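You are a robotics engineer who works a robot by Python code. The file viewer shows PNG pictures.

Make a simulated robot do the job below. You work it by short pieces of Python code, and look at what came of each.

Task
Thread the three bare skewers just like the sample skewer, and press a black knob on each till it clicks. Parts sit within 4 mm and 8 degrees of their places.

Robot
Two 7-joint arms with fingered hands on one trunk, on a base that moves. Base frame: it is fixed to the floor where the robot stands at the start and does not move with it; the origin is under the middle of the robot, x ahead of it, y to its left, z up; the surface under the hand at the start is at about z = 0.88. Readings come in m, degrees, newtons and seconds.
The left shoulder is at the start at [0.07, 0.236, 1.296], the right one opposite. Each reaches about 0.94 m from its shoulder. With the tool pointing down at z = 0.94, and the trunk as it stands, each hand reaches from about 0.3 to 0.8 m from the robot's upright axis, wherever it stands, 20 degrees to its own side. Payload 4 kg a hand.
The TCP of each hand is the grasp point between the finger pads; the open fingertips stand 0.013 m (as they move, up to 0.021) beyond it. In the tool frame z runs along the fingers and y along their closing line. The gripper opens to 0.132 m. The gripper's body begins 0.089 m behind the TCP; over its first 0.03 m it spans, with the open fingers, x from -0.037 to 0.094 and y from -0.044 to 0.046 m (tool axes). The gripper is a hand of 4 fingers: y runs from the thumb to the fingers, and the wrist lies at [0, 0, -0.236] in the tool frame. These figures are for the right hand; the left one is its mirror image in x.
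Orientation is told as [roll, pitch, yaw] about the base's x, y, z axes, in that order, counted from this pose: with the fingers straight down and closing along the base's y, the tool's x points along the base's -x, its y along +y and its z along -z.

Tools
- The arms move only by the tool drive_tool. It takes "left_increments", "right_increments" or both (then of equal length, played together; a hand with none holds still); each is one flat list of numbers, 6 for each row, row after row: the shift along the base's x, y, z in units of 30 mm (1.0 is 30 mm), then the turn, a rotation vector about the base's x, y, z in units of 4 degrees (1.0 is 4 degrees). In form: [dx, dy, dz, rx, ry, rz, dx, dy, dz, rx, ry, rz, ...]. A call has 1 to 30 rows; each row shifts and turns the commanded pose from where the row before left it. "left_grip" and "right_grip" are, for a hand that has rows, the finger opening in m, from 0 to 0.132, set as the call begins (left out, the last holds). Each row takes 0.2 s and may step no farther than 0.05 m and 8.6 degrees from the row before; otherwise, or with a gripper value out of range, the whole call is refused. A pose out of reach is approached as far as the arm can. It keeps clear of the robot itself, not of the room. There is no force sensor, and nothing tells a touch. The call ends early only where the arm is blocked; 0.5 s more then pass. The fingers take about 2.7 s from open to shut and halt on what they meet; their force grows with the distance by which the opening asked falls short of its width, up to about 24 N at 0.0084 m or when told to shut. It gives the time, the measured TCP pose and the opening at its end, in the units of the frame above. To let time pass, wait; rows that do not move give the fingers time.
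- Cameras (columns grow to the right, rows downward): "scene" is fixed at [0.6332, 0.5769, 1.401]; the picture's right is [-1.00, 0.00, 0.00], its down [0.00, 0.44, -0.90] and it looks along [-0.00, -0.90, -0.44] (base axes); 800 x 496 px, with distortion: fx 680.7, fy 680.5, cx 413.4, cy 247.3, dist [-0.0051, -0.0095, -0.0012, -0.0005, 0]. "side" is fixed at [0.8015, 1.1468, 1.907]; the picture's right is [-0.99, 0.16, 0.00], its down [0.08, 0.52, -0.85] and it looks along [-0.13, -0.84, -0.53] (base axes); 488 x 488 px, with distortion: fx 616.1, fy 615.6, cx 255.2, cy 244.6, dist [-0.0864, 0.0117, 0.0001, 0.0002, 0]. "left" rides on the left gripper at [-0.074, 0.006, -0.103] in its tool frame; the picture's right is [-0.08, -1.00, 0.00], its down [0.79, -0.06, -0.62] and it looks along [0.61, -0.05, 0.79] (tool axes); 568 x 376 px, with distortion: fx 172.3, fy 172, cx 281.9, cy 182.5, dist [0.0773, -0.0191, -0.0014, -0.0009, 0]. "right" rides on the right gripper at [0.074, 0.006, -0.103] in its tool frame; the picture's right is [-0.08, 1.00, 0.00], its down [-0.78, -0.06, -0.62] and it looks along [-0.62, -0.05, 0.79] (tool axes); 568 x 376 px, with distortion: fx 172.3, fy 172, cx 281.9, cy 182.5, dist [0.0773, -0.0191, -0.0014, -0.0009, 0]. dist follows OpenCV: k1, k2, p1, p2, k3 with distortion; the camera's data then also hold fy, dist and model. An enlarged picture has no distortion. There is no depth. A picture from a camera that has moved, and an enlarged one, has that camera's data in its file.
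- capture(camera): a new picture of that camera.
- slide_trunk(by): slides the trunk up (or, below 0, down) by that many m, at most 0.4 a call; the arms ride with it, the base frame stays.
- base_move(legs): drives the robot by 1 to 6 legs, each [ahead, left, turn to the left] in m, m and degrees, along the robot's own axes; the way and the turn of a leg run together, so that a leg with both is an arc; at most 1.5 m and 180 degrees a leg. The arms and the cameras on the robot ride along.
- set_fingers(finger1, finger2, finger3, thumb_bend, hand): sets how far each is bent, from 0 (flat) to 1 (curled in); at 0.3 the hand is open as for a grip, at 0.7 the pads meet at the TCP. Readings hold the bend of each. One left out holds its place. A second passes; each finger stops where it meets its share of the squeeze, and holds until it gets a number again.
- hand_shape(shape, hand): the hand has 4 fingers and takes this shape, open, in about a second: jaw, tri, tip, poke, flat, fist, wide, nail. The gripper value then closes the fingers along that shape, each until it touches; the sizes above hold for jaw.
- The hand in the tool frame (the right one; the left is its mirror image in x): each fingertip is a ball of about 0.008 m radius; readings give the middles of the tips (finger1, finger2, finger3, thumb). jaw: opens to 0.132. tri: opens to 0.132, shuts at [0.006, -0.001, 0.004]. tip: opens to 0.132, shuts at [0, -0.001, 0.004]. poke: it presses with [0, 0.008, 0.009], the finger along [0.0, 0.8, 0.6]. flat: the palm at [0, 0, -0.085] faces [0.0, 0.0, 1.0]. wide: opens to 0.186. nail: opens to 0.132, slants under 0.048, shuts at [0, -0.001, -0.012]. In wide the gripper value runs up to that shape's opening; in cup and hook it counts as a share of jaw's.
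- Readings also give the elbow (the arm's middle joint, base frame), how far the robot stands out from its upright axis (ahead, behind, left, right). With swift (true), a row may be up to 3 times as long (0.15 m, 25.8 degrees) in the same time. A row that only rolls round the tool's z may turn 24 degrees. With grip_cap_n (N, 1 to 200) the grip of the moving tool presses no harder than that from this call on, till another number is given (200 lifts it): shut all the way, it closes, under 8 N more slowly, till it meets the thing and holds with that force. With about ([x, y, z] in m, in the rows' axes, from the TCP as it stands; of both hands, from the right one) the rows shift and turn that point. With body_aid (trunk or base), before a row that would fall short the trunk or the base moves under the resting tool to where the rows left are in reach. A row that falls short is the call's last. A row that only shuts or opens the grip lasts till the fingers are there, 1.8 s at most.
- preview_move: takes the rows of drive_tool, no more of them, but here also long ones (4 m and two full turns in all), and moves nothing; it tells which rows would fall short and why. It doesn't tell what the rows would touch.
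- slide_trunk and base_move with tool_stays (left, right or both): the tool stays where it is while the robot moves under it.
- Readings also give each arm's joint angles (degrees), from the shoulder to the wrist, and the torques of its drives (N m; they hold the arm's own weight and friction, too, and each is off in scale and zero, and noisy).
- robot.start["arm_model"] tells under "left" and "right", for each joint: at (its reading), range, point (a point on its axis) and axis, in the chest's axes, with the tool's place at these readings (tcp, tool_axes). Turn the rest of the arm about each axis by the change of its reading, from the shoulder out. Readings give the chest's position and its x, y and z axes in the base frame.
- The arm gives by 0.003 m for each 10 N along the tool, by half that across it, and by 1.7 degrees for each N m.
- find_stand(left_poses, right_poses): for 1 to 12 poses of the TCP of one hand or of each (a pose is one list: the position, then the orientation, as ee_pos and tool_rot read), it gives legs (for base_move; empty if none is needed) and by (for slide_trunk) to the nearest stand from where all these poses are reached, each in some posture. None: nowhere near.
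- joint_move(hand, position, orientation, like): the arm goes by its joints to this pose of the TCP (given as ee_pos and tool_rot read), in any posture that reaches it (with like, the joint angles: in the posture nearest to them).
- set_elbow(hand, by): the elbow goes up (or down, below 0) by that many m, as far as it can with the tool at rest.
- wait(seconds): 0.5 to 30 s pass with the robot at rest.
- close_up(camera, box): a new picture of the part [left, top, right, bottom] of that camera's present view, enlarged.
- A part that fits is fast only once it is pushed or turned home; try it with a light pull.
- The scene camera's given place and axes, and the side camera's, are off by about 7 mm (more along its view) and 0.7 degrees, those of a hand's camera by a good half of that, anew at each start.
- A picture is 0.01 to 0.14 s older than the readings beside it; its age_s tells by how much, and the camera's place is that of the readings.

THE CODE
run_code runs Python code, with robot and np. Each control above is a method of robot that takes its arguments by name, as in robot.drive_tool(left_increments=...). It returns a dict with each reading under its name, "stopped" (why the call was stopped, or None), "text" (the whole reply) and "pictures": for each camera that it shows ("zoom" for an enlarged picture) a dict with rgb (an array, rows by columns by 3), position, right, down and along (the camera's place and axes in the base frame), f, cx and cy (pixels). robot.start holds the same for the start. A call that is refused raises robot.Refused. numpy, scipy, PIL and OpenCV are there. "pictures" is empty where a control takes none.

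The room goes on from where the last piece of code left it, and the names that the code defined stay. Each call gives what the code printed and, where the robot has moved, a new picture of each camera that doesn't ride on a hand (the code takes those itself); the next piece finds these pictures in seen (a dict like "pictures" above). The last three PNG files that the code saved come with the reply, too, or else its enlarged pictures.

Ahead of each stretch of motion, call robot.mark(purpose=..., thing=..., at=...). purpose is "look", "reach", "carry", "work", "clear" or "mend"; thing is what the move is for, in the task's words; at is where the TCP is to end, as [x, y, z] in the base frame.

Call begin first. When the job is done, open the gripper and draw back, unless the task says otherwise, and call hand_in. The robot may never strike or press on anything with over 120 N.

Request:
begin()

```text
The code runs in /workdir/runs/start0.
time: 0.0
left_ee_pos: [0.4852, -0.0029, 1.1083]
left_tool_rot: [0.1, 0.1, 0.0]
left_grip_width: 0.132
left_shape: jaw
left_bend: [0.3, 0.3, 0.3, 0.3]
left_fingertips: [[-0.0232, 0.0744, 0.0056], [0.0006, 0.0746, 0.0051], [0.0236, 0.0733, 0.0045], [-0.0005, -0.0758, 0.0043]]
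left_joint angles: [118.3, 10.5, -103.3, 98.0, -78.2, 26.3, -92.9]
left_joint torques: [20.73, 2.72, 6.07, -2.99, 0.02, -0.16, -0.27]
left_elbow: [0.3766, 0.2704, 1.4534]
right_ee_pos: [0.3869, -0.4827, 1.106]
right_tool_rot: [0.1, 0.1, 0.0]
right_grip_width: 0.1317
right_shape: jaw
right_bend: [0.3, 0.3, 0.3, 0.3]
right_fingertips: [[0.0229, 0.074, 0.0053], [-0.0002, 0.0745, 0.0045], [-0.0229, 0.0745, 0.0053], [0.0003, -0.075, 0.0039]]
right_joint angles: [-0.3, 125.8, -5.4, 118.1, -66.6, 28.4, 32.6]
right_joint torques: [9.37, 16.9, 3.18, -5.63, -0.05, 0.31, -0.18]
right_elbow: [0.0986, -0.517, 1.4973]
trunk travel left (down, up): [-0.775, 0.165]
robot x, y, heading: [0.0028, -0.002, -0.1]
stands out: [0.586, 0.288, 0.328, 0.603]
chest position: [0.0039, -0.0017, 1.2963]
chest axes: [[1.0, 0.0, -0.003], [0.0, 1.0, 0.0017], [0.003, -0.0017, 1.0]]
at 0 s; pictures: scene, side
```

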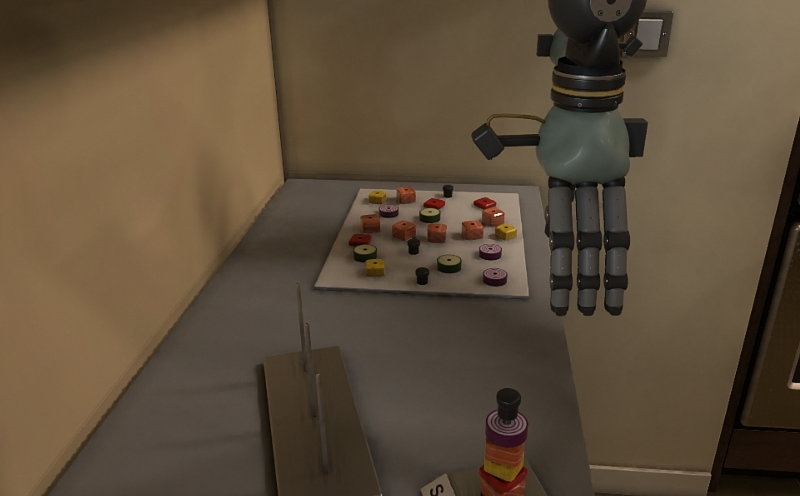

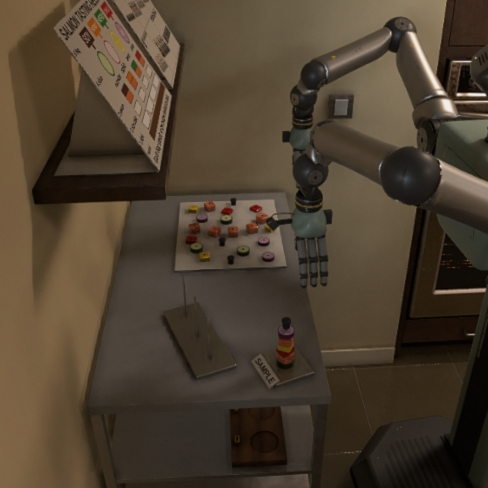

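```python
from PIL import Image
import cv2, json
print(robot.start.keys())
for k,v in robot.start['pictures'].items():
    print(k,{a:(b if a!='rgb' else b.shape) for a,b in v.items()})
print(robot.start['arm_model'])
def save(p,name,scale=1):
    im=Image.fromarray(p['rgb'])
    if scale!=1: im=im.resize((int(im.width*scale),int(im.height*scale)),Image.LANCZOS)
    im.save(name)
a=robot.close_up(camera='scene',box=[305,170,545,310]); print(a['text'])
b=robot.close_up(camera='side',box=[240,305,330,395])
c=robot.close_up(camera='scene',box=[240,270,600,496])
Z={'board':a['pictures']['zoom'],'samp_side':b['pictures']['zoom'],'sk':c['pictures']['zoom']}
for k,v in Z.items():
    print(k,{a:(b if a!='rgb' else b.shape) for a,b in v.items()}); save(v,k+'.png')
```

```text
dict_keys(['stopped', 'text', 'time', 'left_ee_pos', 'left_tool_rot', 'left_grip_width', 'left_shape', 'left_bend', 'left_fingertips', 'left_joint angles', 'left_joint torques', 'left_elbow', 'right_ee_pos', 'right_tool_rot', 'right_grip_width', 'right_shape', 'right_bend', 'right_fingertips', 'right_joint angles', 'right_joint torques', 'right_elbow', 'trunk travel left (down, up)', 'robot x, y, heading', 'stands out', 'chest position', 'chest axes', 'pictures', 'arm_model'])
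scene {'position': array([0.6332, 0.5769, 1.401 ]), 'right': array([-1.    ,  0.0045,  0.    ]), 'down': array([ 0.002 ,  0.4422, -0.8969]), 'along': array([-0.004 , -0.8969, -0.4422]), 'f': 680.7, 'cx': 413.4, 'cy': 247.3, 'fy': 680.5, 'dist': array([-0.0051, -0.0095, -0.0012, -0.0005,  0.    ]), 'model': 'radial', 'age_s': 0.032, 'rgb': (496, 800, 3)}
right {'position': array([ 0.3128, -0.4758,  1.2102]), 'right': array([7.890e-02, 9.969e-01, 5.000e-04]), 'down': array([ 0.7846, -0.0623,  0.6168]), 'along': array([ 0.6149, -0.0483, -0.7871]), 'f': 172.3, 'cx': 281.9, 'cy': 182.5, 'fy': 172.0, 'dist': array([ 0.0773, -0.0191, -0.0014, -0.0009,  0.    ]), 'model': 'radial', 'age_s': 0.04, 'rgb': (376, 568, 3)}
left {'position': array([0.5588, 0.0037, 1.2111]), 'right': array([ 0.0781, -0.997 , -0.0015]), 'down': array([-0.7838, -0.0624,  0.6178]), 'along': array([-0.616 , -0.047 , -0.7863]), 'f': 172.3, 'cx': 281.9, 'cy': 182.5, 'fy': 172.0, 'dist': array([ 0.0773, -0.0191, -0.0014, -0.0009,  0.    ]), 'model': 'radial', 'age_s': 0.034, 'rgb': (376, 568, 3)}
side {'position': array([0.8015, 1.1468, 1.907 ]), 'right': array([-0.9874,  0.158 ,  0.    ]), 'down': array([ 0.0839,  0.5243, -0.8474]), 'along': array([-0.1339, -0.8368, -0.5309]), 'f': 616.1, 'cx': 255.2, 'cy': 244.6, 'fy': 615.6, 'dist': array([-0.0864,  0.0117,  0.0001,  0.0002,  0.    ]), 'model': 'radial', 'age_s': 0.045, 'rgb': (488, 488, 3)}
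{'left': {'at': [118.31, 10.46, -103.26, 98.01, -78.22, 26.34, -92.94], 'range': [[-66.0, 170.0], [-23.0, 147.0], [-147.0, 147.0], [2.0, 144.0], [-84.0, 84.0], [-115.0, 115.0], [-172.0, 172.0]], 'point': [[0.0662, 0.1644, 0.0002], [0.0662, 0.2377, 0.0001], [0.1563, 0.2567, 0.0489], [0.3747, 0.271, 0.1592], [0.4425, -0.0003, 0.1228], [0.4776, 0.0014, 0.0527], [0.4778, 0.0012, -0.0023]], 'axis': [[0.0, -1.0, 0.0017], [-0.4768, 0.0015, 0.879], [-0.8644, -0.1824, -0.4686], [0.4275, 0.2241, -0.8758], [-0.8929, -0.0472, -0.4479], [-0.0514, 0.9987, -0.0026], [-0.0049, 0.0024, 1.0]], 'slides': [False, False, False, False, False, False, False], 'tcp': [0.4787, 0.0008, -0.1837], 'tool_axes': [[-1.0, -0.0001, -0.0049], [-0.0001, 1.0, -0.0024], [0.0049, -0.0024, -1.0]]}, 'right': {'at': [-0.34, 125.8, -5.41, 118.14, -66.56, 28.4, 32.55], 'range': [[-66.0, 170.0], [-23.0, 147.0], [-147.0, 147.0], [2.0, 144.0], [-84.0, 84.0], [-115.0, 115.0], [-172.0, 172.0]], 'point': [[0.0662, -0.1601, 0.0007], [0.0662, -0.2333, 0.0009], [0.0664, -0.3178, 0.062], [0.098, -0.5165, 0.202], [0.3585, -0.4463, 0.12], [0.3789, -0.4779, 0.0511], [0.3791, -0.4781, -0.0039]], 'axis': [[0.0, -1.0, 0.0017], [-1.0, 0.0, 0.0031], [0.0018, -0.8101, 0.5863], [0.0967, 0.5837, 0.8062], [0.471, -0.7403, 0.4796], [0.8429, 0.5381, 0.0027], [0.0047, -0.0024, -1.0]], 'slides': [False, False, False, False, False, False, False], 'tcp': [0.38, -0.4785, -0.1852], 'tool_axes': [[-1.0, 0.0, -0.0047], [0.0001, 1.0, -0.0024], [0.0047, -0.0024, -1.0]]}}
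3.33 times; it has an f, cx and cy of its own
board {'position': array([0.6332, 0.5769, 1.401 ]), 'right': array([-1.    ,  0.0045,  0.    ]), 'down': array([ 0.002 ,  0.4422, -0.8969]), 'along': array([-0.004 , -0.8969, -0.4422]), 'f': 2267.8, 'cx': 361.0, 'cy': 273.7, 'age_s': 0.032, 'rgb': (499, 800, 3)}
samp_side {'position': array([0.8015, 1.1468, 1.907 ]), 'right': array([-0.9874,  0.158 ,  0.    ]), 'down': array([ 0.0839,  0.5243, -0.8474]), 'along': array([-0.1339, -0.8368, -0.5309]), 'f': 3305.5, 'cx': 83.1, 'cy': -324.7, 'age_s': 0.045, 'rgb': (488, 488, 3)}
sk {'position': array([0.6332, 0.5769, 1.401 ]), 'right': array([-1.    ,  0.0045,  0.    ]), 'down': array([ 0.002 ,  0.4422, -0.8969]), 'along': array([-0.004 , -0.8969, -0.4422]), 'f': 1497.2, 'cx': 385.0, 'cy': -50.0, 'age_s': 0.032, 'rgb': (499, 800, 3)}
at 0 s; pictures: board.png, samp_side.png, sk.png
```

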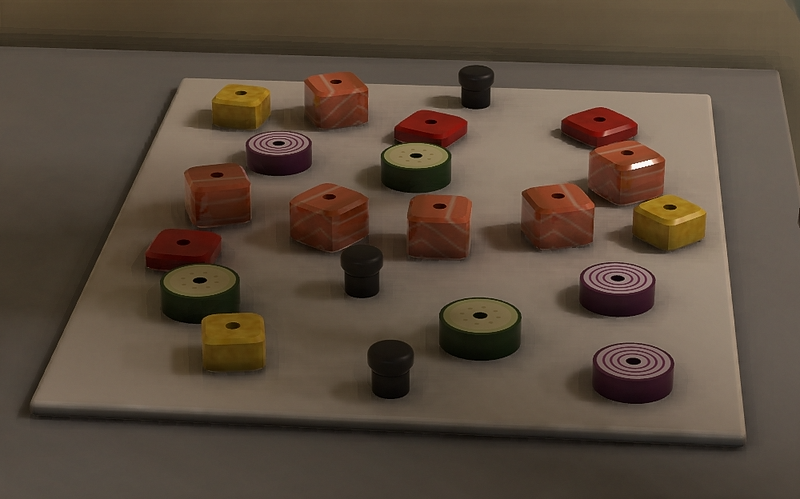

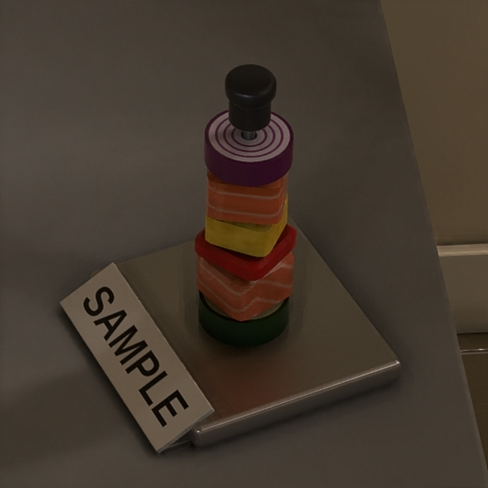

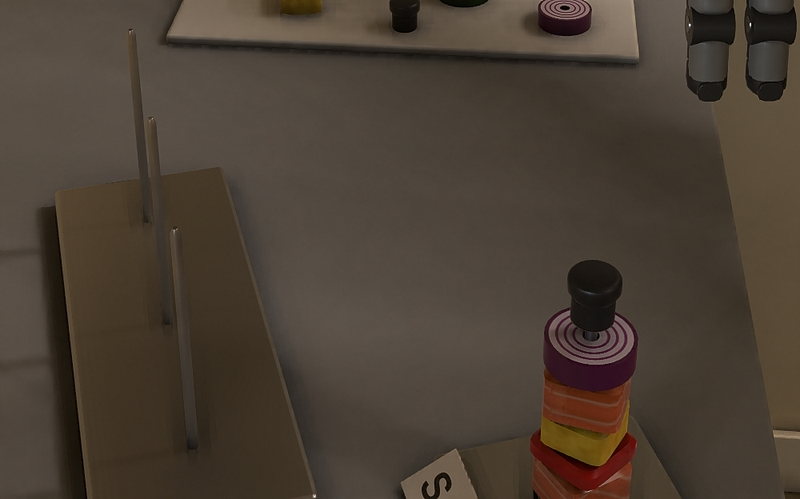

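```python
for k in ['left','right']:
    save(robot.start['pictures'][k],k+'.png',2)
a=robot.close_up(camera='side',box=[150,180,340,400]); save(a['pictures']['zoom'],'s.png',2)
```

```text
at 0 s; pictures: left.png, right.png, s.png
```

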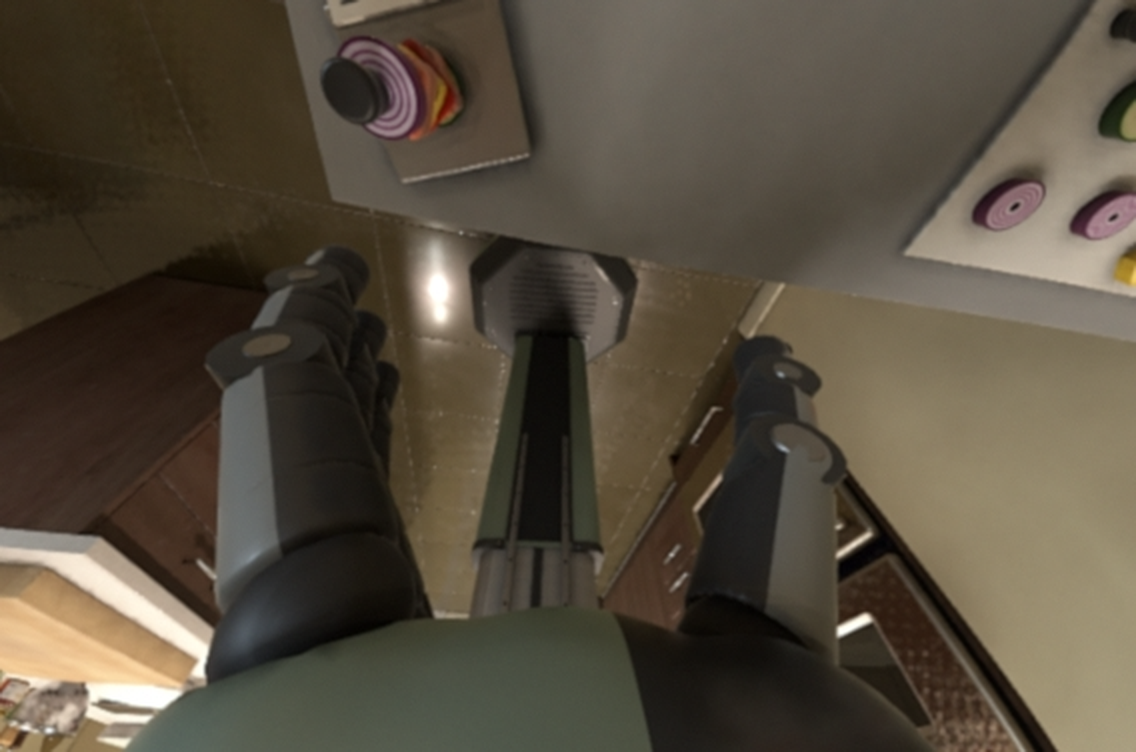

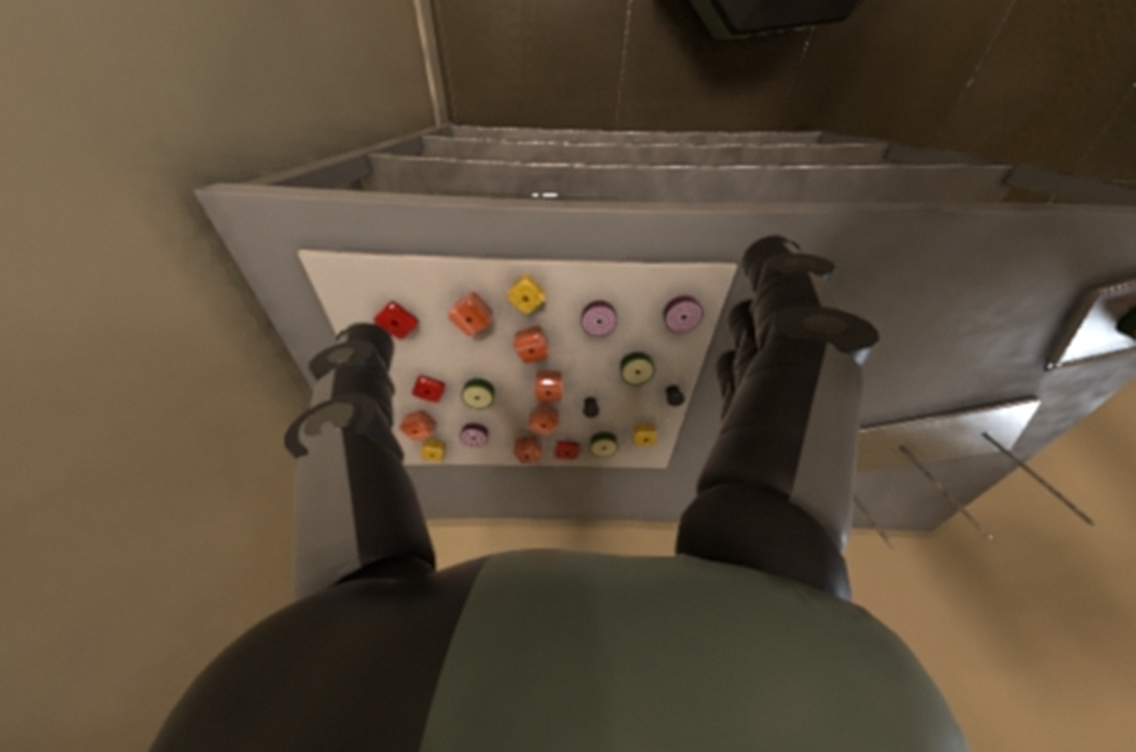

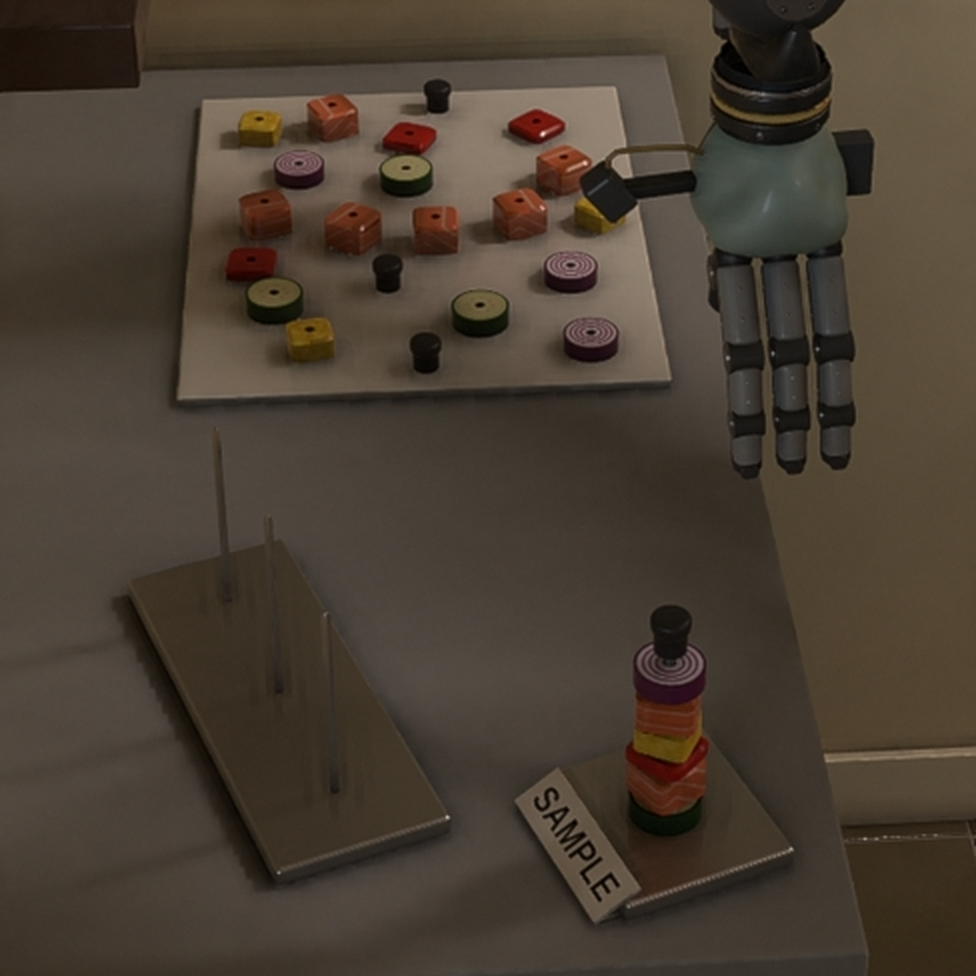

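```python
from scipy.spatial.transform import Rotation as Rot
from scipy.optimize import least_squares
def camR(p): return np.array([p['right'],p['down'],p['along']])
def ray(p,u,v):
    if 'dist' in p and p['dist'] is not None:
        K=np.array([[p['f'],0,p['cx']],[0,p.get('fy',p['f']),p['cy']],[0,0,1.]])
        x,y=cv2.undistortPointsIter(np.array([[[u,v]]],float),K,np.array(p['dist']),None,None,(3,100,1e-10))[0,0]
    else:
        x=(u-p['cx'])/p['f']; y=(v-p['cy'])/p['f']
    d=camR(p).T@np.array([x,y,1.]); return d/np.linalg.norm(d)
def proj(p,X):
    X=np.atleast_2d(X).astype(float); c=(X-p['position'])@camR(p).T
    x=c[:,0]/c[:,2]; y=c[:,1]/c[:,2]
    if 'dist' in p and p['dist'] is not None:
        k1,k2,p1,p2,k3=p['dist']; r2=x*x+y*y; s=1+k1*r2+k2*r2*r2+k3*r2**3
        x,y=x*s+2*p1*x*y+p2*(r2+2*x*x), y*s+p1*(r2+2*y*y)+2*p2*x*y
    return np.stack([p['f']*x+p['cx'],p.get('fy',p['f'])*y+p['cy']],1)
def onz(p,u,v,z):
    d=ray(p,u,v); return p['position']+d*(z-p['position'][2])/d[2]
def tri(obs):
    A=np.zeros((3,3));b=np.zeros(3)
    for p,u,v in obs:
        d=ray(p,u,v);M=np.eye(3)-np.outer(d,d);A+=M;b+=M@p['position']
    X=np.linalg.solve(A,b)
    return X,[float(np.linalg.norm(np.cross(X-p['position'],ray(p,u,v)))) for p,u,v in obs]
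def zoom(cam,box): return robot.close_up(camera=cam,box=[int(x) for x in box])['pictures']['zoom']
Z['tips']=zoom('scene',[245,275,378,357])
Z['tip3']=zoom('scene',[255,360,388,442])
Z['sknob']=zoom('scene',[440,380,573,462])
for k in ['tips','tip3','sknob']: save(Z[k],k+'.png',1.5); print({a:(b if a!='rgb' else b.shape) for a,b in Z[k].items() if a in('f','cx','cy','rgb')})
```

```text
{'f': 4092.2, 'cx': 1012.9, 'cy': -164.0, 'rgb': (499, 800, 3)}
{'f': 4089.6, 'cx': 952.7, 'cy': -675.5, 'rgb': (499, 800, 3)}
{'f': 4082.0, 'cx': -159.6, 'cy': -794.5, 'rgb': (499, 800, 3)}
at 0 s; pictures: tips.png, tip3.png, sknob.png
```

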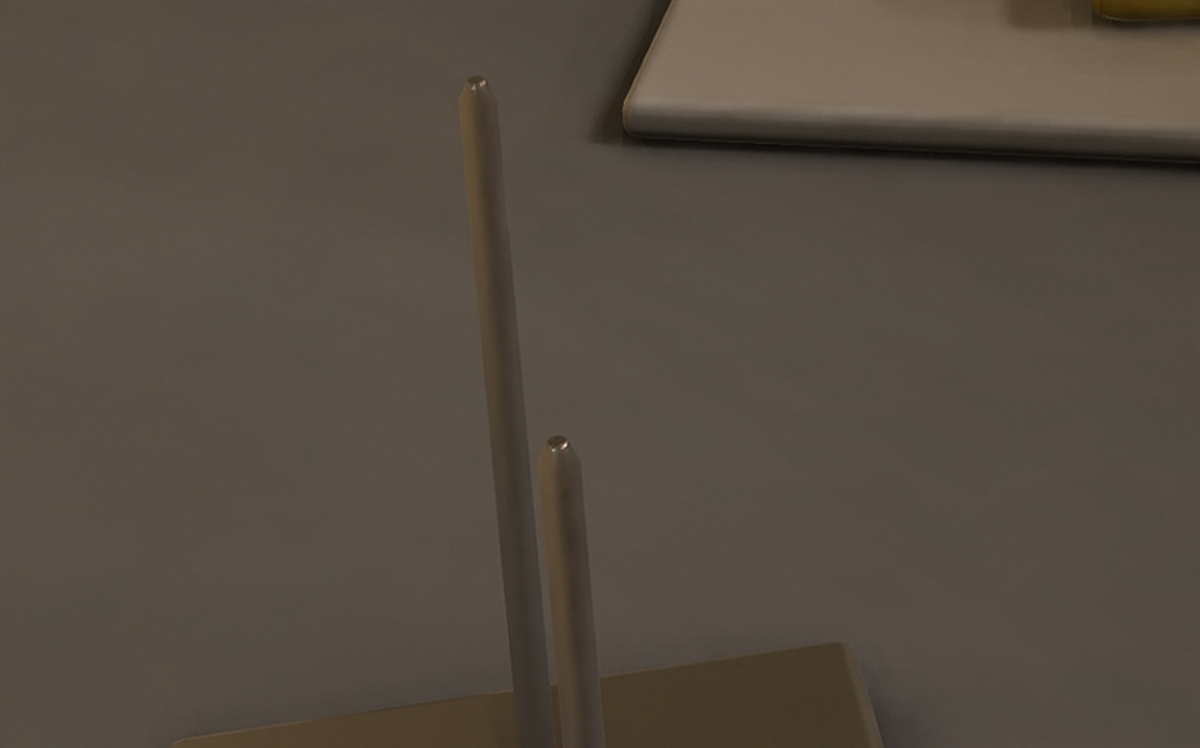

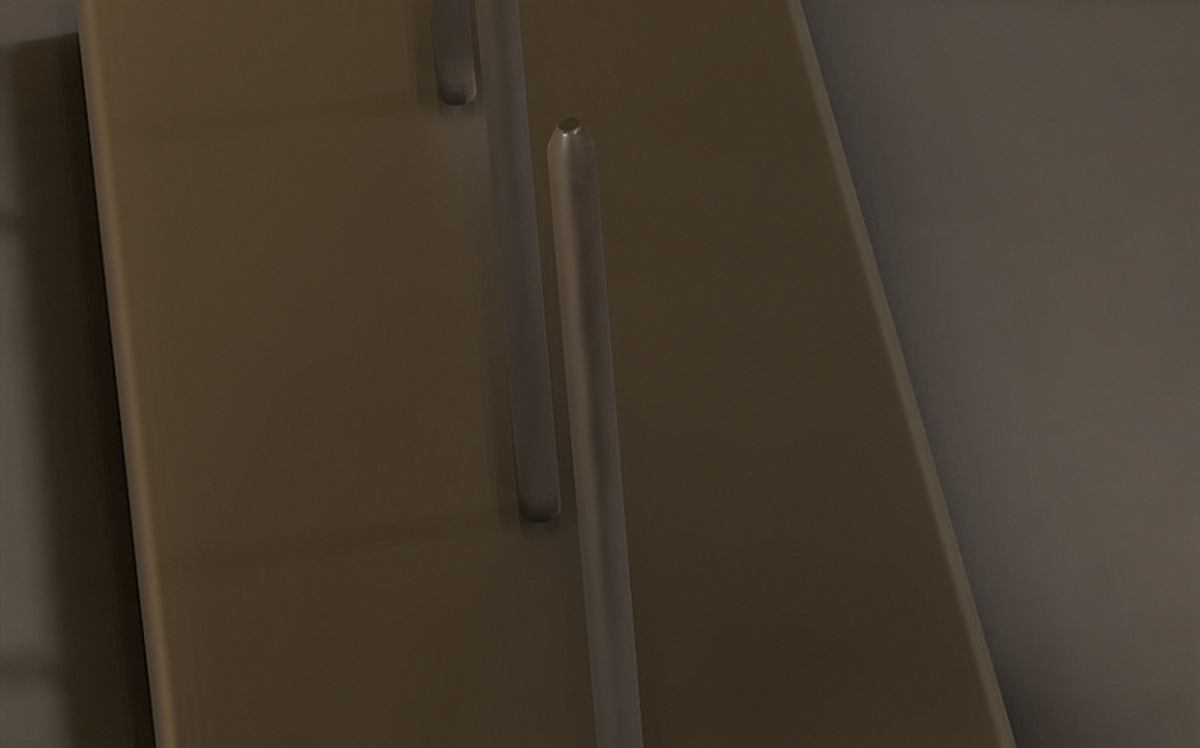

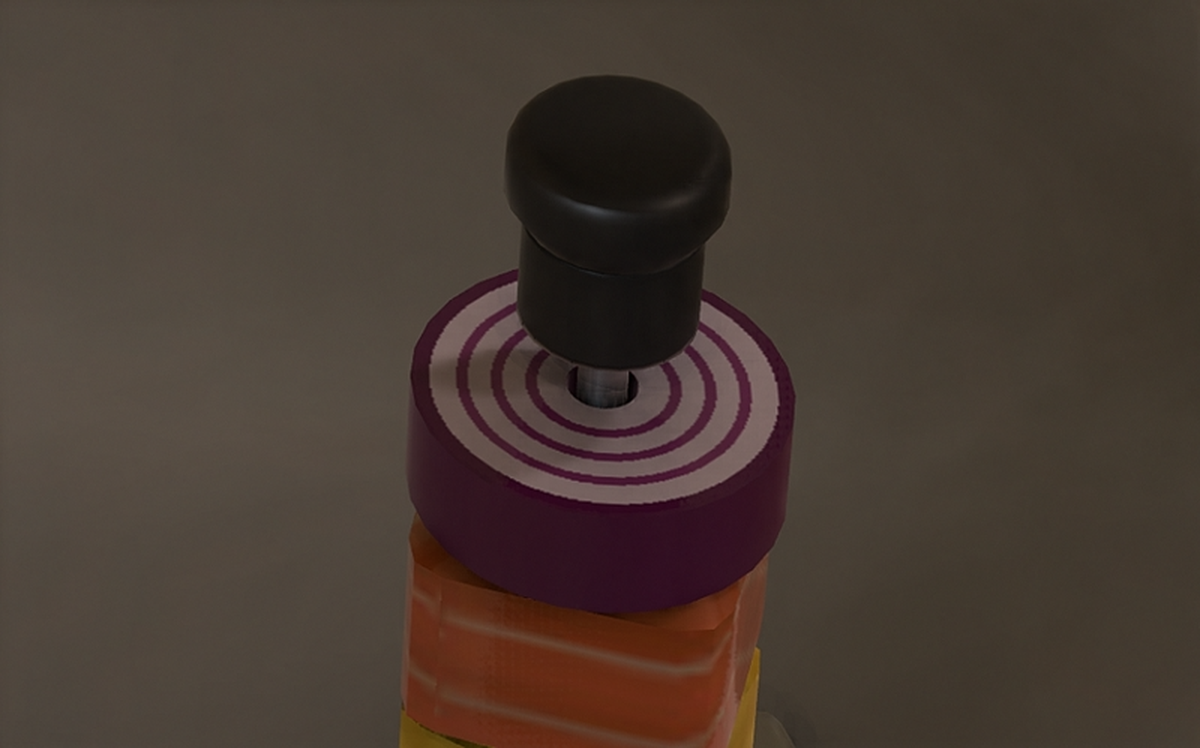

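```python
P0=robot.start['pictures']
holes_px={'Y1':(241,93),'S1':(336,82),'R1':(431,121),'R2':(600,118),'O1':(279,143),'Z1':(416,155),'S2':(627,153),'S3':(217,175),'S4':(329,197),'S5':(440,206),'S6':(558,196),'Y2':(670,207),'R3':(183,242),'Z2':(200,280),'O2':(618,278),'Z3':(480,315),'Y3':(233,325),'O3':(634,361)}
knob_px={'K1':(476,72),'K2':(362,254),'K3':(390,349)}
side_px={'Y1':(260,117),'S1':(333,104),'R1':(409,132),'R2':(536,121),'O1':(299,163),'Z1':(406,168),'S2':(563,157),'S3':(264,201),'S4':(353,215),'S5':(436,216),'S6':(520,202),'R3':(251,259),'Z2':(274,293),'O2':(570,265),'Z3':(480,305),'Y3':(310,329),'O3':(591,332),'K1':(437,86),'K2':(387,262),'K3':(425,341)}
Z['side']=a['pictures']['zoom']
for k in side_px:
    u,v=(holes_px|knob_px)[k]; us,vs=side_px[k]
    X,r=tri([(Z['board'],u,v),(Z['side'],us/2,vs/2)]); print(k,X.round(4),np.round(r,4))
for n,(z,u,v),(us,vs) in [('A',('tips',476,80),(217,429)),('B',('tips',557,441),(268,516)),('C',('tip3',570,124),(326,613)),('Ab',('tip3',457,94),(227,598)),('Bb',('tip3',539,508),(279,691))]:
    X,r=tri([(Z[z],u/1.5,v/1.5),(Z['side'],us/2,vs/2)]); print(n,X.round(4),np.round(r,4))
Z['rboard']=zoom('right',[140,110,380,250]); save(Z['rboard'],'rboard.png',2)
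Z['rsk']=zoom('right',[410,185,560,285]); save(Z['rsk'],'rsk.png',2)
```

```text
Y1 [ 0.71   -0.8414  0.835 ] [0.0032 0.0032]
S1 [ 0.6476 -0.8438  0.8413] [0.0047 0.0047]
R1 [ 0.5856 -0.8234  0.8209] [0.0061 0.0061]
R2 [ 0.4776 -0.8112  0.8283] [0.0088 0.0088]
O1 [ 0.6833 -0.776   0.8259] [0.0038 0.0038]
Z1 [ 0.5969 -0.7548  0.8259] [0.0055 0.0055]
S2 [ 0.4691 -0.7288  0.8388] [0.0085 0.0085]
S3 [ 0.7178 -0.6955  0.8392] [0.0028 0.0028]
S4 [ 0.6499 -0.6707  0.8351] [0.0037 0.0037]
S5 [ 0.5841 -0.6679  0.8301] [0.0048 0.0048]
S6 [ 0.5153 -0.6689  0.836 ] [0.0069 0.0069]
R3 [ 0.7341 -0.6344  0.8237] [0.0015 0.0015]
Z2 [ 0.7208 -0.5796  0.8258] [0.0015 0.0015]
O2 [ 0.484  -0.6151  0.8076] [0.0074 0.0074]
Z3 [ 0.5638 -0.5728  0.8052] [0.0043 0.0043]
Y3 [ 0.699  -0.5254  0.8256] [0.0009 0.0009]
O3 [ 0.4807 -0.5446  0.7905] [0.0065 0.0065]
K1 [ 0.5551 -0.8666  0.8391] [0.0071 0.0071]
K2 [ 0.6301 -0.616   0.8234] [0.0035 0.0035]
K3 [ 0.6146 -0.5125  0.8161] [0.0027 0.0027]
A [ 0.7792 -0.1982  0.9689] [0.0022 0.0022]
B [ 0.7556 -0.1101  0.965 ] [0.0032 0.0032]
C [ 0.7308 -0.0149  0.965 ] [0.0045 0.0045]
Ab [ 0.7807 -0.2115  0.8253] [0.0055 0.0055]
Bb [ 0.7549 -0.1053  0.8339] [0.0064 0.0064]
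at 0 s; pictures: rboard.png, rsk.png
```

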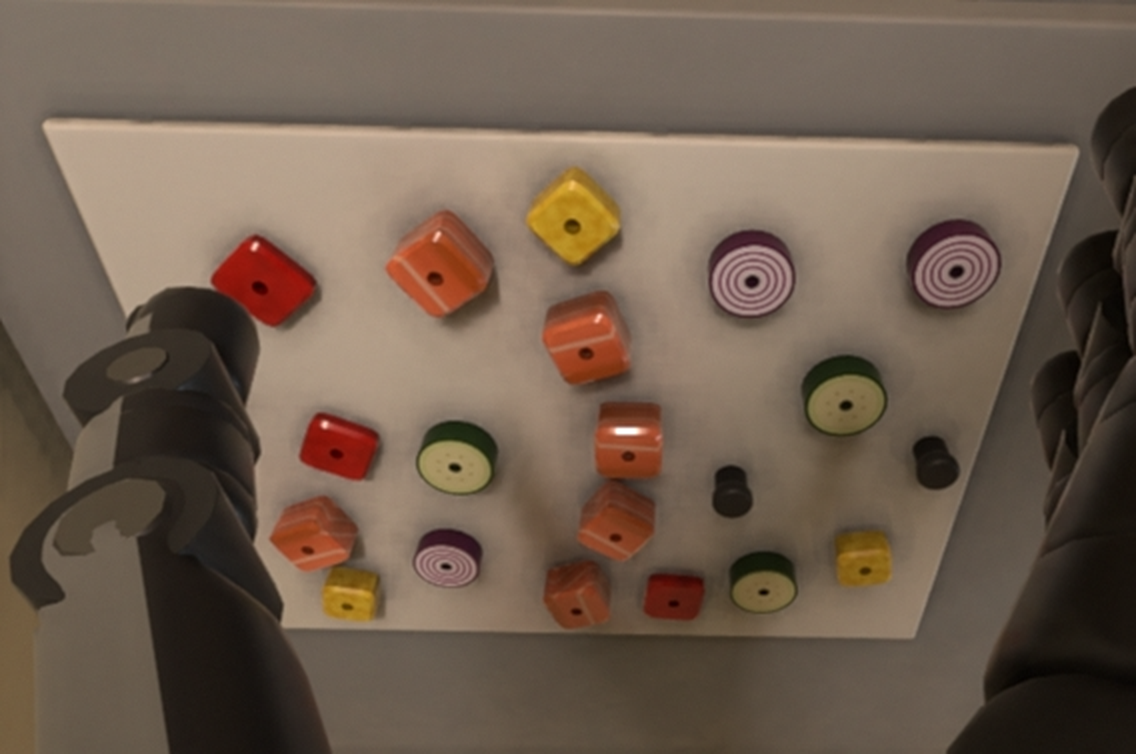

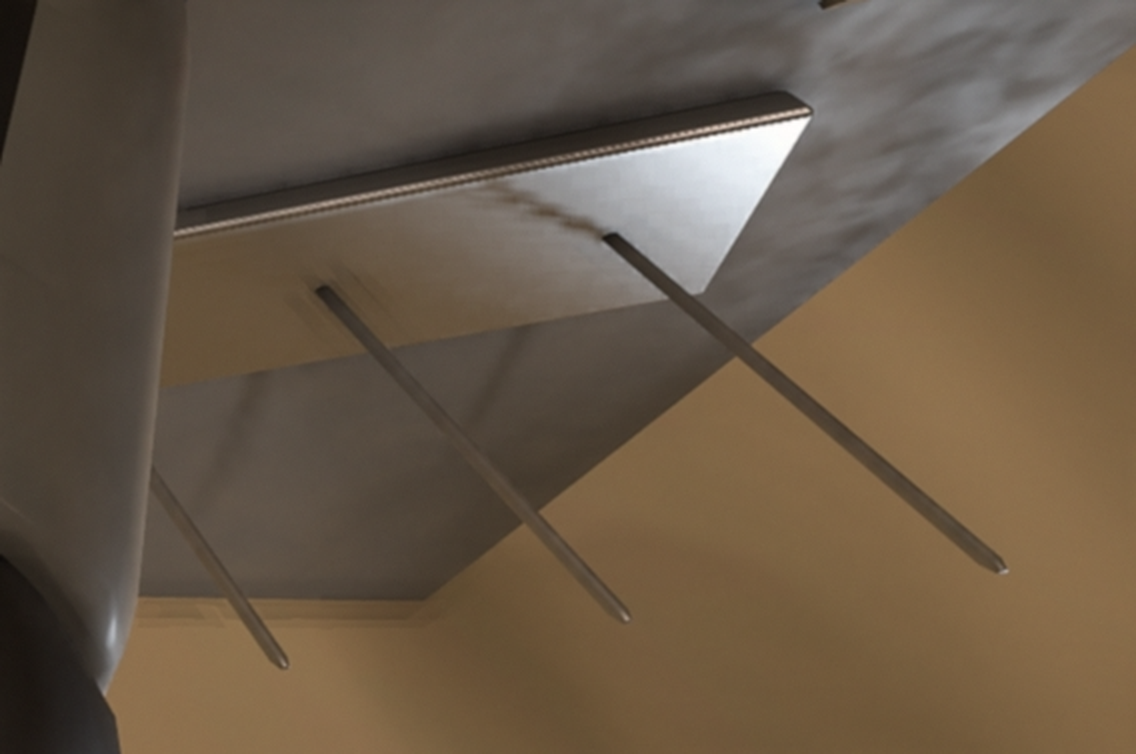

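```python
r_px={'R2':(260,287),'S2':(435,278),'Y2':(572,226),'S6':(586,353),'O2':(752,281),'O3':(956,271),'Z3':(846,405),'S5':(628,456),'Z1':(455,467),'R1':(336,453),'S1':(307,550),'Y1':(347,607),'O1':(445,566),'S4':(615,537),'S3':(576,611),'R3':(673,603),'Z2':(763,592),'Y3':(865,570)}
SZ={'scene':(800,496),'side':(488,488),'left':(568,376),'right':(568,376)}
def zoom_at(cam,u,v,k=6):
    W,H=SZ[cam]; w=W/k; h=H/k
    l=min(max(u-w/2,0),W-w-1); t=min(max(v-h/2,0),H-h-1)
    return zoom(cam,[round(l),round(t),round(l+w),round(t+h)])
def find_hole(z,u,v,r):
    g=z['rgb'].astype(float).max(2); 
    H,W=g.shape
    for it in range(3):
        yy,xx=np.mgrid[0:H,0:W]
        d=np.hypot(xx-u,yy-v)
        m=d<r*1.5
        lo=np.percentile(g[d<r*0.6],30); 
        ring=(d>r*1.15)&(d<r*1.6)
        hi=np.percentile(g[ring],40)
        th=(lo*0.4+hi*0.6)
        bw=((g<th)&m).astype(np.uint8)
        n,lab,st,ce=cv2.connectedComponentsWithStats(bw)
        if n<2: return None
        i=1+np.argmax(st[1:,4]/(1+np.hypot(ce[1:,0]-u,ce[1:,1]-v)/r))
        u,v=ce[i]
    return u,v,st[i,2],st[i,3]
def dirpx(p,z,u,v):
    d=ray(z,u,v); return proj(p,p['position']+d)[0]
OBS=[]; tiles=[]
HZ={}
for cam,src,pxs,sc,r in [('scene',Z['board'],holes_px,1,13),('side',Z['side'],side_px,2,7),('right',Z['rboard'],r_px,2,11)]:
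    row=[]
    for k,(u,v) in pxs.items():
        if k[0]=='K': continue
        u0,v0=dirpx(P0[cam],src,u/sc,v/sc)
        z=zoom_at(cam,u0,v0); HZ[cam,k]=z
        uu,vv=dirpx(z,src,u/sc,v/sc)
        h=find_hole(z,uu,vv,r if cam!='right' else 9)
        im=z['rgb'].copy()
        OBS.append((cam,k,z,h[0],h[1]))
        c=cv2.getRectSubPix(im,(50,50),(h[0],h[1])); c=cv2.resize(c,(150,150),interpolation=cv2.INTER_CUBIC)
        cv2.drawMarker(c,(75,75),(0,255,255),cv2.MARKER_CROSS,8,1); cv2.putText(c,k+' %d %d'%(h[2],h[3]),(2,14),0,0.5,(255,255,255))
        tiles.append(c)
while len(tiles)%9: tiles.append(np.zeros_like(tiles[0]))
Image.fromarray(np.vstack([np.hstack(tiles[i:i+9]) for i in range(0,len(tiles),9)])).save('t.png')
```

```text
at 0 s; pictures: t.png
```

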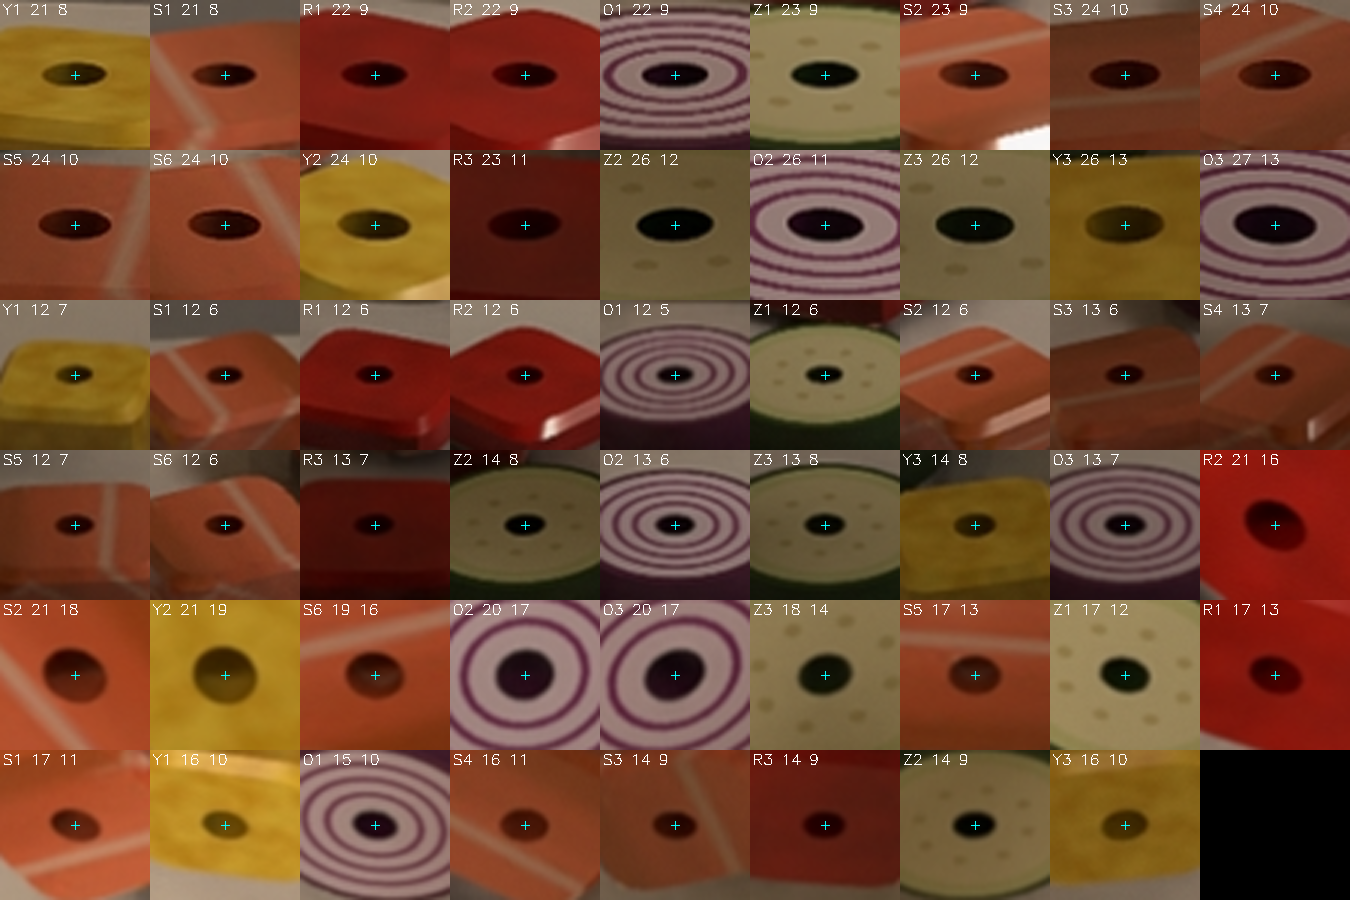

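```python
def crop_grid(items,name,half=40,mag=4,cols=4):
    # items: (label,pic,u,v): crop round u,v with pixel ticks
    T=[]
    for lab,z,u,v in items:
        u=int(round(u));v=int(round(v))
        im=cv2.copyMakeBorder(z['rgb'],half,half,half,half,cv2.BORDER_CONSTANT)[v:v+2*half+1,u:u+2*half+1]
        im=np.clip(im.astype(float)*(200/max(np.percentile(im,99),30)),0,255).astype(np.uint8)
        c=cv2.resize(im,None,fx=mag,fy=mag,interpolation=cv2.INTER_CUBIC)
        m=int(half*mag+mag/2)
        for t in range(-half,half+1,10):
            cv2.line(c,(m+t*mag,0),(m+t*mag,6),(0,255,255)); cv2.line(c,(0,m+t*mag),(6,m+t*mag),(0,255,255))
        cv2.drawMarker(c,(m,m),(0,255,255),cv2.MARKER_CROSS,8,1)
        cv2.putText(c,'%s %d,%d'%(lab,u,v),(10,22),0,0.5,(255,255,255))
        T.append(c)
    while len(T)%cols: T.append(np.zeros_like(T[0]))
    Image.fromarray(np.vstack([np.hstack(T[i:i+cols]) for i in range(0,len(T),cols)])).save(name)
items=[]
def addz(cam,k,src,u,v):
    u0,v0=dirpx(P0[cam],src,u,v); z=zoom_at(cam,u0,v0); HZ[cam,k]=z
    items.append((cam+k,z,*dirpx(z,src,u,v)))
for k,(u,v) in {'A':(217,429),'B':(268,516),'C':(326,613),'Ab':(227,598),'Bb':(279,691),'Cb':(335,790)}.items(): addz('side',k,Z['side'],u/2,v/2)
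for k,(u,v) in {'A':(286,667),'B':(628,620),'C':(1005,571),'Bb':(322,290),'Cb':(609,237)}.items(): addz('right',k,Z['rsk'],u/2,v/2)
addz('scene','A',Z['tips'],476/1.5,80/1.5);addz('scene','B',Z['tips'],557/1.5,441/1.5);addz('scene','C',Z['tip3'],570/1.5,124/1.5)
addz('scene','Ab',Z['tip3'],457/1.5,94/1.5);addz('scene','Bb',Z['tip3'],539/1.5,508/1.5);addz('scene','Cb',Z['sk'],192,445)
addz('left','O3',P0['left'],507.5,103.5);addz('left','O2',P0['left'],556.5,108)
crop_grid(items,'t.png',half=25,mag=5,cols=5)
```

```text
at 0 s; pictures: t.png
```

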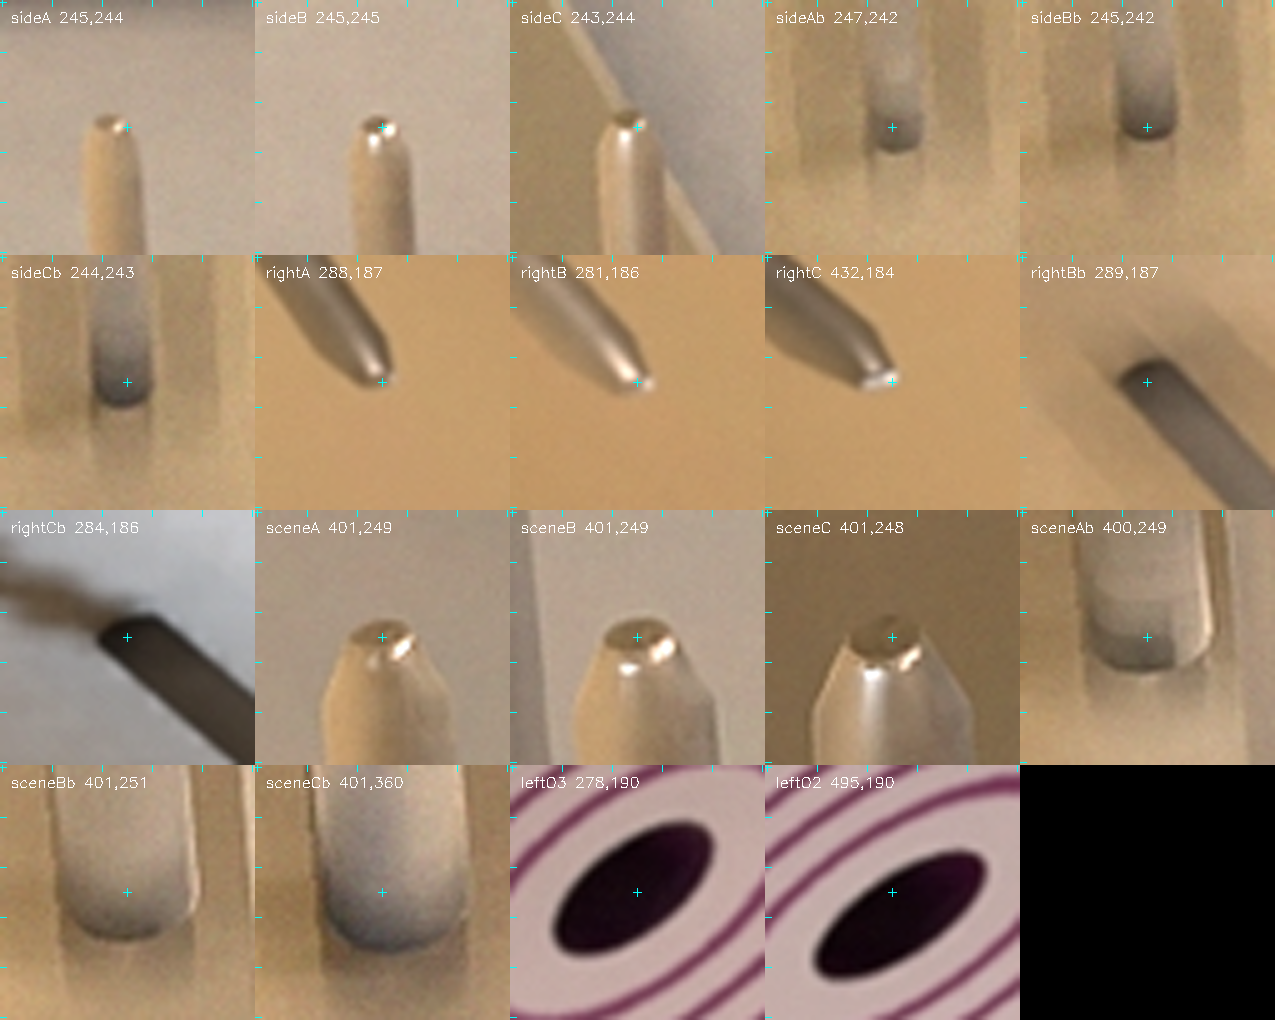

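```python
man={('side','A'):(241.5,243.2),('side','B'):(244,244.6),('side','C'):(241.2,242.5),('side','Ab'):(247.3,243),('side','Bb'):(245,241),('side','Cb'):(243,244),
('right','A'):(287.2,186.3),('right','B'):(281.2,186.5),('right','C'):(429.8,183.8),('right','Bb'):(289,186.5),('right','Cb'):(285.5,185.5),
('scene','A'):(400.8,249.3),('scene','B'):(401.3,249.3),('scene','C'):(399.8,248.3),('scene','Ab'):(400,247.5),('scene','Bb'):(401,251),('scene','Cb'):(401.3,361.5),
('left','O3'):(277.2,189.2),('left','O2'):(496.6,194.6)}
for (cam,k),(u,v) in man.items(): OBS.append((cam,k,HZ[cam,k],u,v))
CAMS=['scene','side','right','left']
COR={c:np.zeros(6) for c in CAMS}
def corr(p,c):
    q=dict(p); R=camR(p)
    # orthonormalise
    U,_,Vt=np.linalg.svd(R); R=U@Vt
    R2=Rot.from_rotvec(c[3:]).as_matrix()@R
    q['position']=p['position']+R.T@c[:3]; q['right'],q['down'],q['along']=R2
    return q
def C(cam,p): return corr(p,COR[cam])
PRI={'scene':[.004,.004,.008]+[.008]*3,'side':[.004,.004,.008]+[.008]*3,'right':[.0025,.0025,.004]+[.005]*3,'left':[.0025,.0025,.004]+[.005]*3}
def BA(verbose=True):
    names=sorted({o[1] for o in OBS})
    X0=[]
    for n in names:
        X0.append(tri([(C(o[0],o[2]),o[3],o[4]) for o in OBS if o[1]==n])[0])
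    x0=np.concatenate([np.concatenate([COR[c] for c in CAMS]),np.ravel(X0)])
    def f(x):
        cc={c:x[6*i:6*i+6] for i,c in enumerate(CAMS)}; X=dict(zip(names,x[24:].reshape(-1,3)))
        r=[]
        for cam,k,z,u,v in OBS:
            r+=list((proj(corr(z,cc[cam]),X[k])[0]-[u,v])/(0.7 if k[-1]!='b' else 1.5))
        for c in CAMS: r+=list(cc[c]/PRI[c])
        for t in 'YSROZ':
            zs=np.array([X[n][2] for n in names if n[0]==t and n[1:].isdigit()]); r+=list((zs-zs.mean())/0.0003)
        for s in 'ABC': r+=list((X[s][:2]-X[s+'b'][:2])/0.0002)
        for suf in ['','b']:
            zs=np.array([X[s+suf][2] for s in 'ABC']); r+=list((zs-zs.mean())/0.0001)
        return np.array(r)
    s=least_squares(f,x0,x_scale=0.001)
    cov=np.linalg.inv(s.jac.T@s.jac); sd=np.sqrt(np.diag(cov))
    for i,c in enumerate(CAMS): COR[c]=s.x[6*i:6*i+6]; print(c,(COR[c][:3]*1000).round(1),np.degrees(COR[c][3:]).round(2),(sd[6*i:6*i+3]*1000).round(1))
    X=dict(zip(names,s.x[24:].reshape(-1,3)))
    print('rms',np.sqrt(np.mean(s.fun[:2*len(OBS)]**2)),np.abs(s.fun).max())
    if verbose:
        for i,n in enumerate(names): print(n,X[n].round(4),(sd[24+3*i:27+3*i]*1000).round(1))
    return X,s
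X,s=BA()
```

```text
scene [-0.5 -2.   5.8] [-0.17  0.15 -0.22] [2.1 2.  3.6]
side [ 3.2  4.  -3.2] [ 0.1  -0.37 -0.35] [2.9 2.3 6.2]
right [ 0.3  0.5 -3.7] [-0.04  0.14  0.11] [2.3 2.1 2.5]
left [ 0.9 -1.5 -0.6] [-0.12  0.13  0.02] [1.9 2.  2.9]
rms 0.21317944010354886 1.006447853086556
A [ 0.7686 -0.1288  1.0115] [2.2 2.  2.3]
Ab [ 0.7687 -0.1289  0.8875] [2.2 2.1 2.5]
B [ 0.746  -0.0412  1.0116] [2.1 2.1 2.3]
Bb [ 0.7461 -0.0412  0.8875] [2.1 2.1 2.5]
C [0.7235 0.0462 1.0116] [2.  2.2 2.3]
Cb [0.7236 0.0463 0.8875] [2.  2.2 2.5]
O1 [ 0.6788 -0.632   0.8954] [2.5 2.7 2.5]
O2 [ 0.5029 -0.4538  0.8955] [2.2 2.2 2.4]
O3 [ 0.5048 -0.3657  0.8955] [2.1 2.  2.4]
R1 [ 0.5901 -0.6684  0.8933] [2.5 2.8 2.5]
R2 [ 0.4906 -0.6705  0.8933] [2.5 2.9 2.5]
R3 [ 0.725  -0.504   0.8932] [2.4 2.4 2.5]
S1 [ 0.646  -0.6981  0.9074] [2.6 2.9 2.5]
S2 [ 0.484  -0.5868  0.9074] [2.3 2.6 2.4]
S3 [ 0.7099 -0.56    0.9072] [2.5 2.5 2.4]
S4 [ 0.6487 -0.5298  0.9073] [2.4 2.4 2.4]
S5 [ 0.5904 -0.517   0.9073] [2.3 2.4 2.4]
S6 [ 0.5271 -0.5292  0.9073] [2.3 2.4 2.4]
Y1 [ 0.703  -0.6961  0.9013] [2.6 2.9 2.5]
Y2 [ 0.4675 -0.527   0.9013] [2.3 2.4 2.5]
Y3 [ 0.6936 -0.3932  0.9012] [2.3 2.2 2.4]
Z1 [ 0.6004 -0.608   0.8974] [2.4 2.6 2.5]
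Z2 [ 0.713  -0.4503  0.8974] [2.3 2.3 2.5]
Z3 [ 0.5744 -0.4099  0.8974] [2.2 2.1 2.4]
at 0 s; pictures: none, as the robot has not moved
```

```python
sc=C('scene',P0['scene']); sd_=C('side',P0['side']); rc=C('right',P0['right']); lc=C('left',P0['left'])
zt=0.8755
print('table far corners',onz(sc,286,179,zt),onz(sc,539,186,zt), onz(rc,98,94,zt))
print('table near',onz(sd_,86,404,zt),onz(sd_,330,397,zt),onz(lc,166,100,zt))
print('board corners',[onz(C('right',Z['rboard']),u/2,v/2,0.883).round(3) for u,v in [(44,124),(1078,148),(913,637)]], onz(C('scene',Z['board']),181,79,0.883))
print('base outline',[onz(lc,u/2,v/2,0.25).round(3) for u,v in [(470,265),(500,238),(600,255),(636,280),(625,325),(478,320)]])
# wall planes
for nm,uv in [('floor/wall',(590,490)),('floor/wall',(680,496))]: print(nm,onz(sc,*uv,0))
print('side floor/wall',onz(sd_,330,367,0),onz(sd_,392,362,0))
def onx(p,u,v,x):
    d=ray(p,u,v); return p['position']+d*(x-p['position'][0])/d[0]
for xw in (0.89,0.91,0.93):
    q=onx(sd_,35,203,xw); print('shelf',q.round(3),onz(sd_,165,198,q[2]).round(3),onz(sd_,183,62,q[2]).round(3))
save(P0['side'],'s.png',2.5)
save(zoom('side',[300,330,487,487]),'s2.png',1.5)
save(zoom('left',[200,80,360,186]),'s3.png',1.5)
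```

```text
table far corners [ 0.91216941 -0.84844713  0.8755    ] [ 0.36139743 -0.79674547  0.8755    ] [ 0.36063701 -0.79307193  0.8755    ]
table near [1.0144057  0.13644956 0.8755    ] [0.46913175 0.20524646 0.8755    ] [0.4650514  0.19952974 0.8755    ]
board corners [array([ 0.416, -0.734,  0.883]), array([ 0.458, -0.32 ,  0.883]), array([ 0.785, -0.353,  0.883])] [ 0.74422563 -0.76649193  0.883     ]
base outline [array([0.152, 0.243, 0.25 ]), array([0.235, 0.155, 0.25 ]), array([ 0.211, -0.123,  0.25 ]), array([ 0.145, -0.239,  0.25 ]), array([-0.01 , -0.236,  0.25 ]), array([-0.029,  0.236,  0.25 ])]
floor/wall [ 0.15676429 -0.78861366  0.        ]
floor/wall [-0.07909504 -0.7643546   0.        ]
side floor/wall [ 1.40748780e-01 -7.74718844e-01 -2.22044605e-16] [-1.41836456e-01 -7.56743549e-01 -2.22044605e-16]
shelf [0.89  0.749 1.7  ] [0.798 0.758 1.7  ] [0.762 0.408 1.7  ]
shelf [0.91  0.661 1.655] [0.798 0.672 1.655] [0.754 0.245 1.655]
shelf [0.93  0.572 1.61 ] [0.798 0.585 1.61 ] [0.746 0.081 1.61 ]
at 0 s; pictures: s.png, s2.png, s3.png
```

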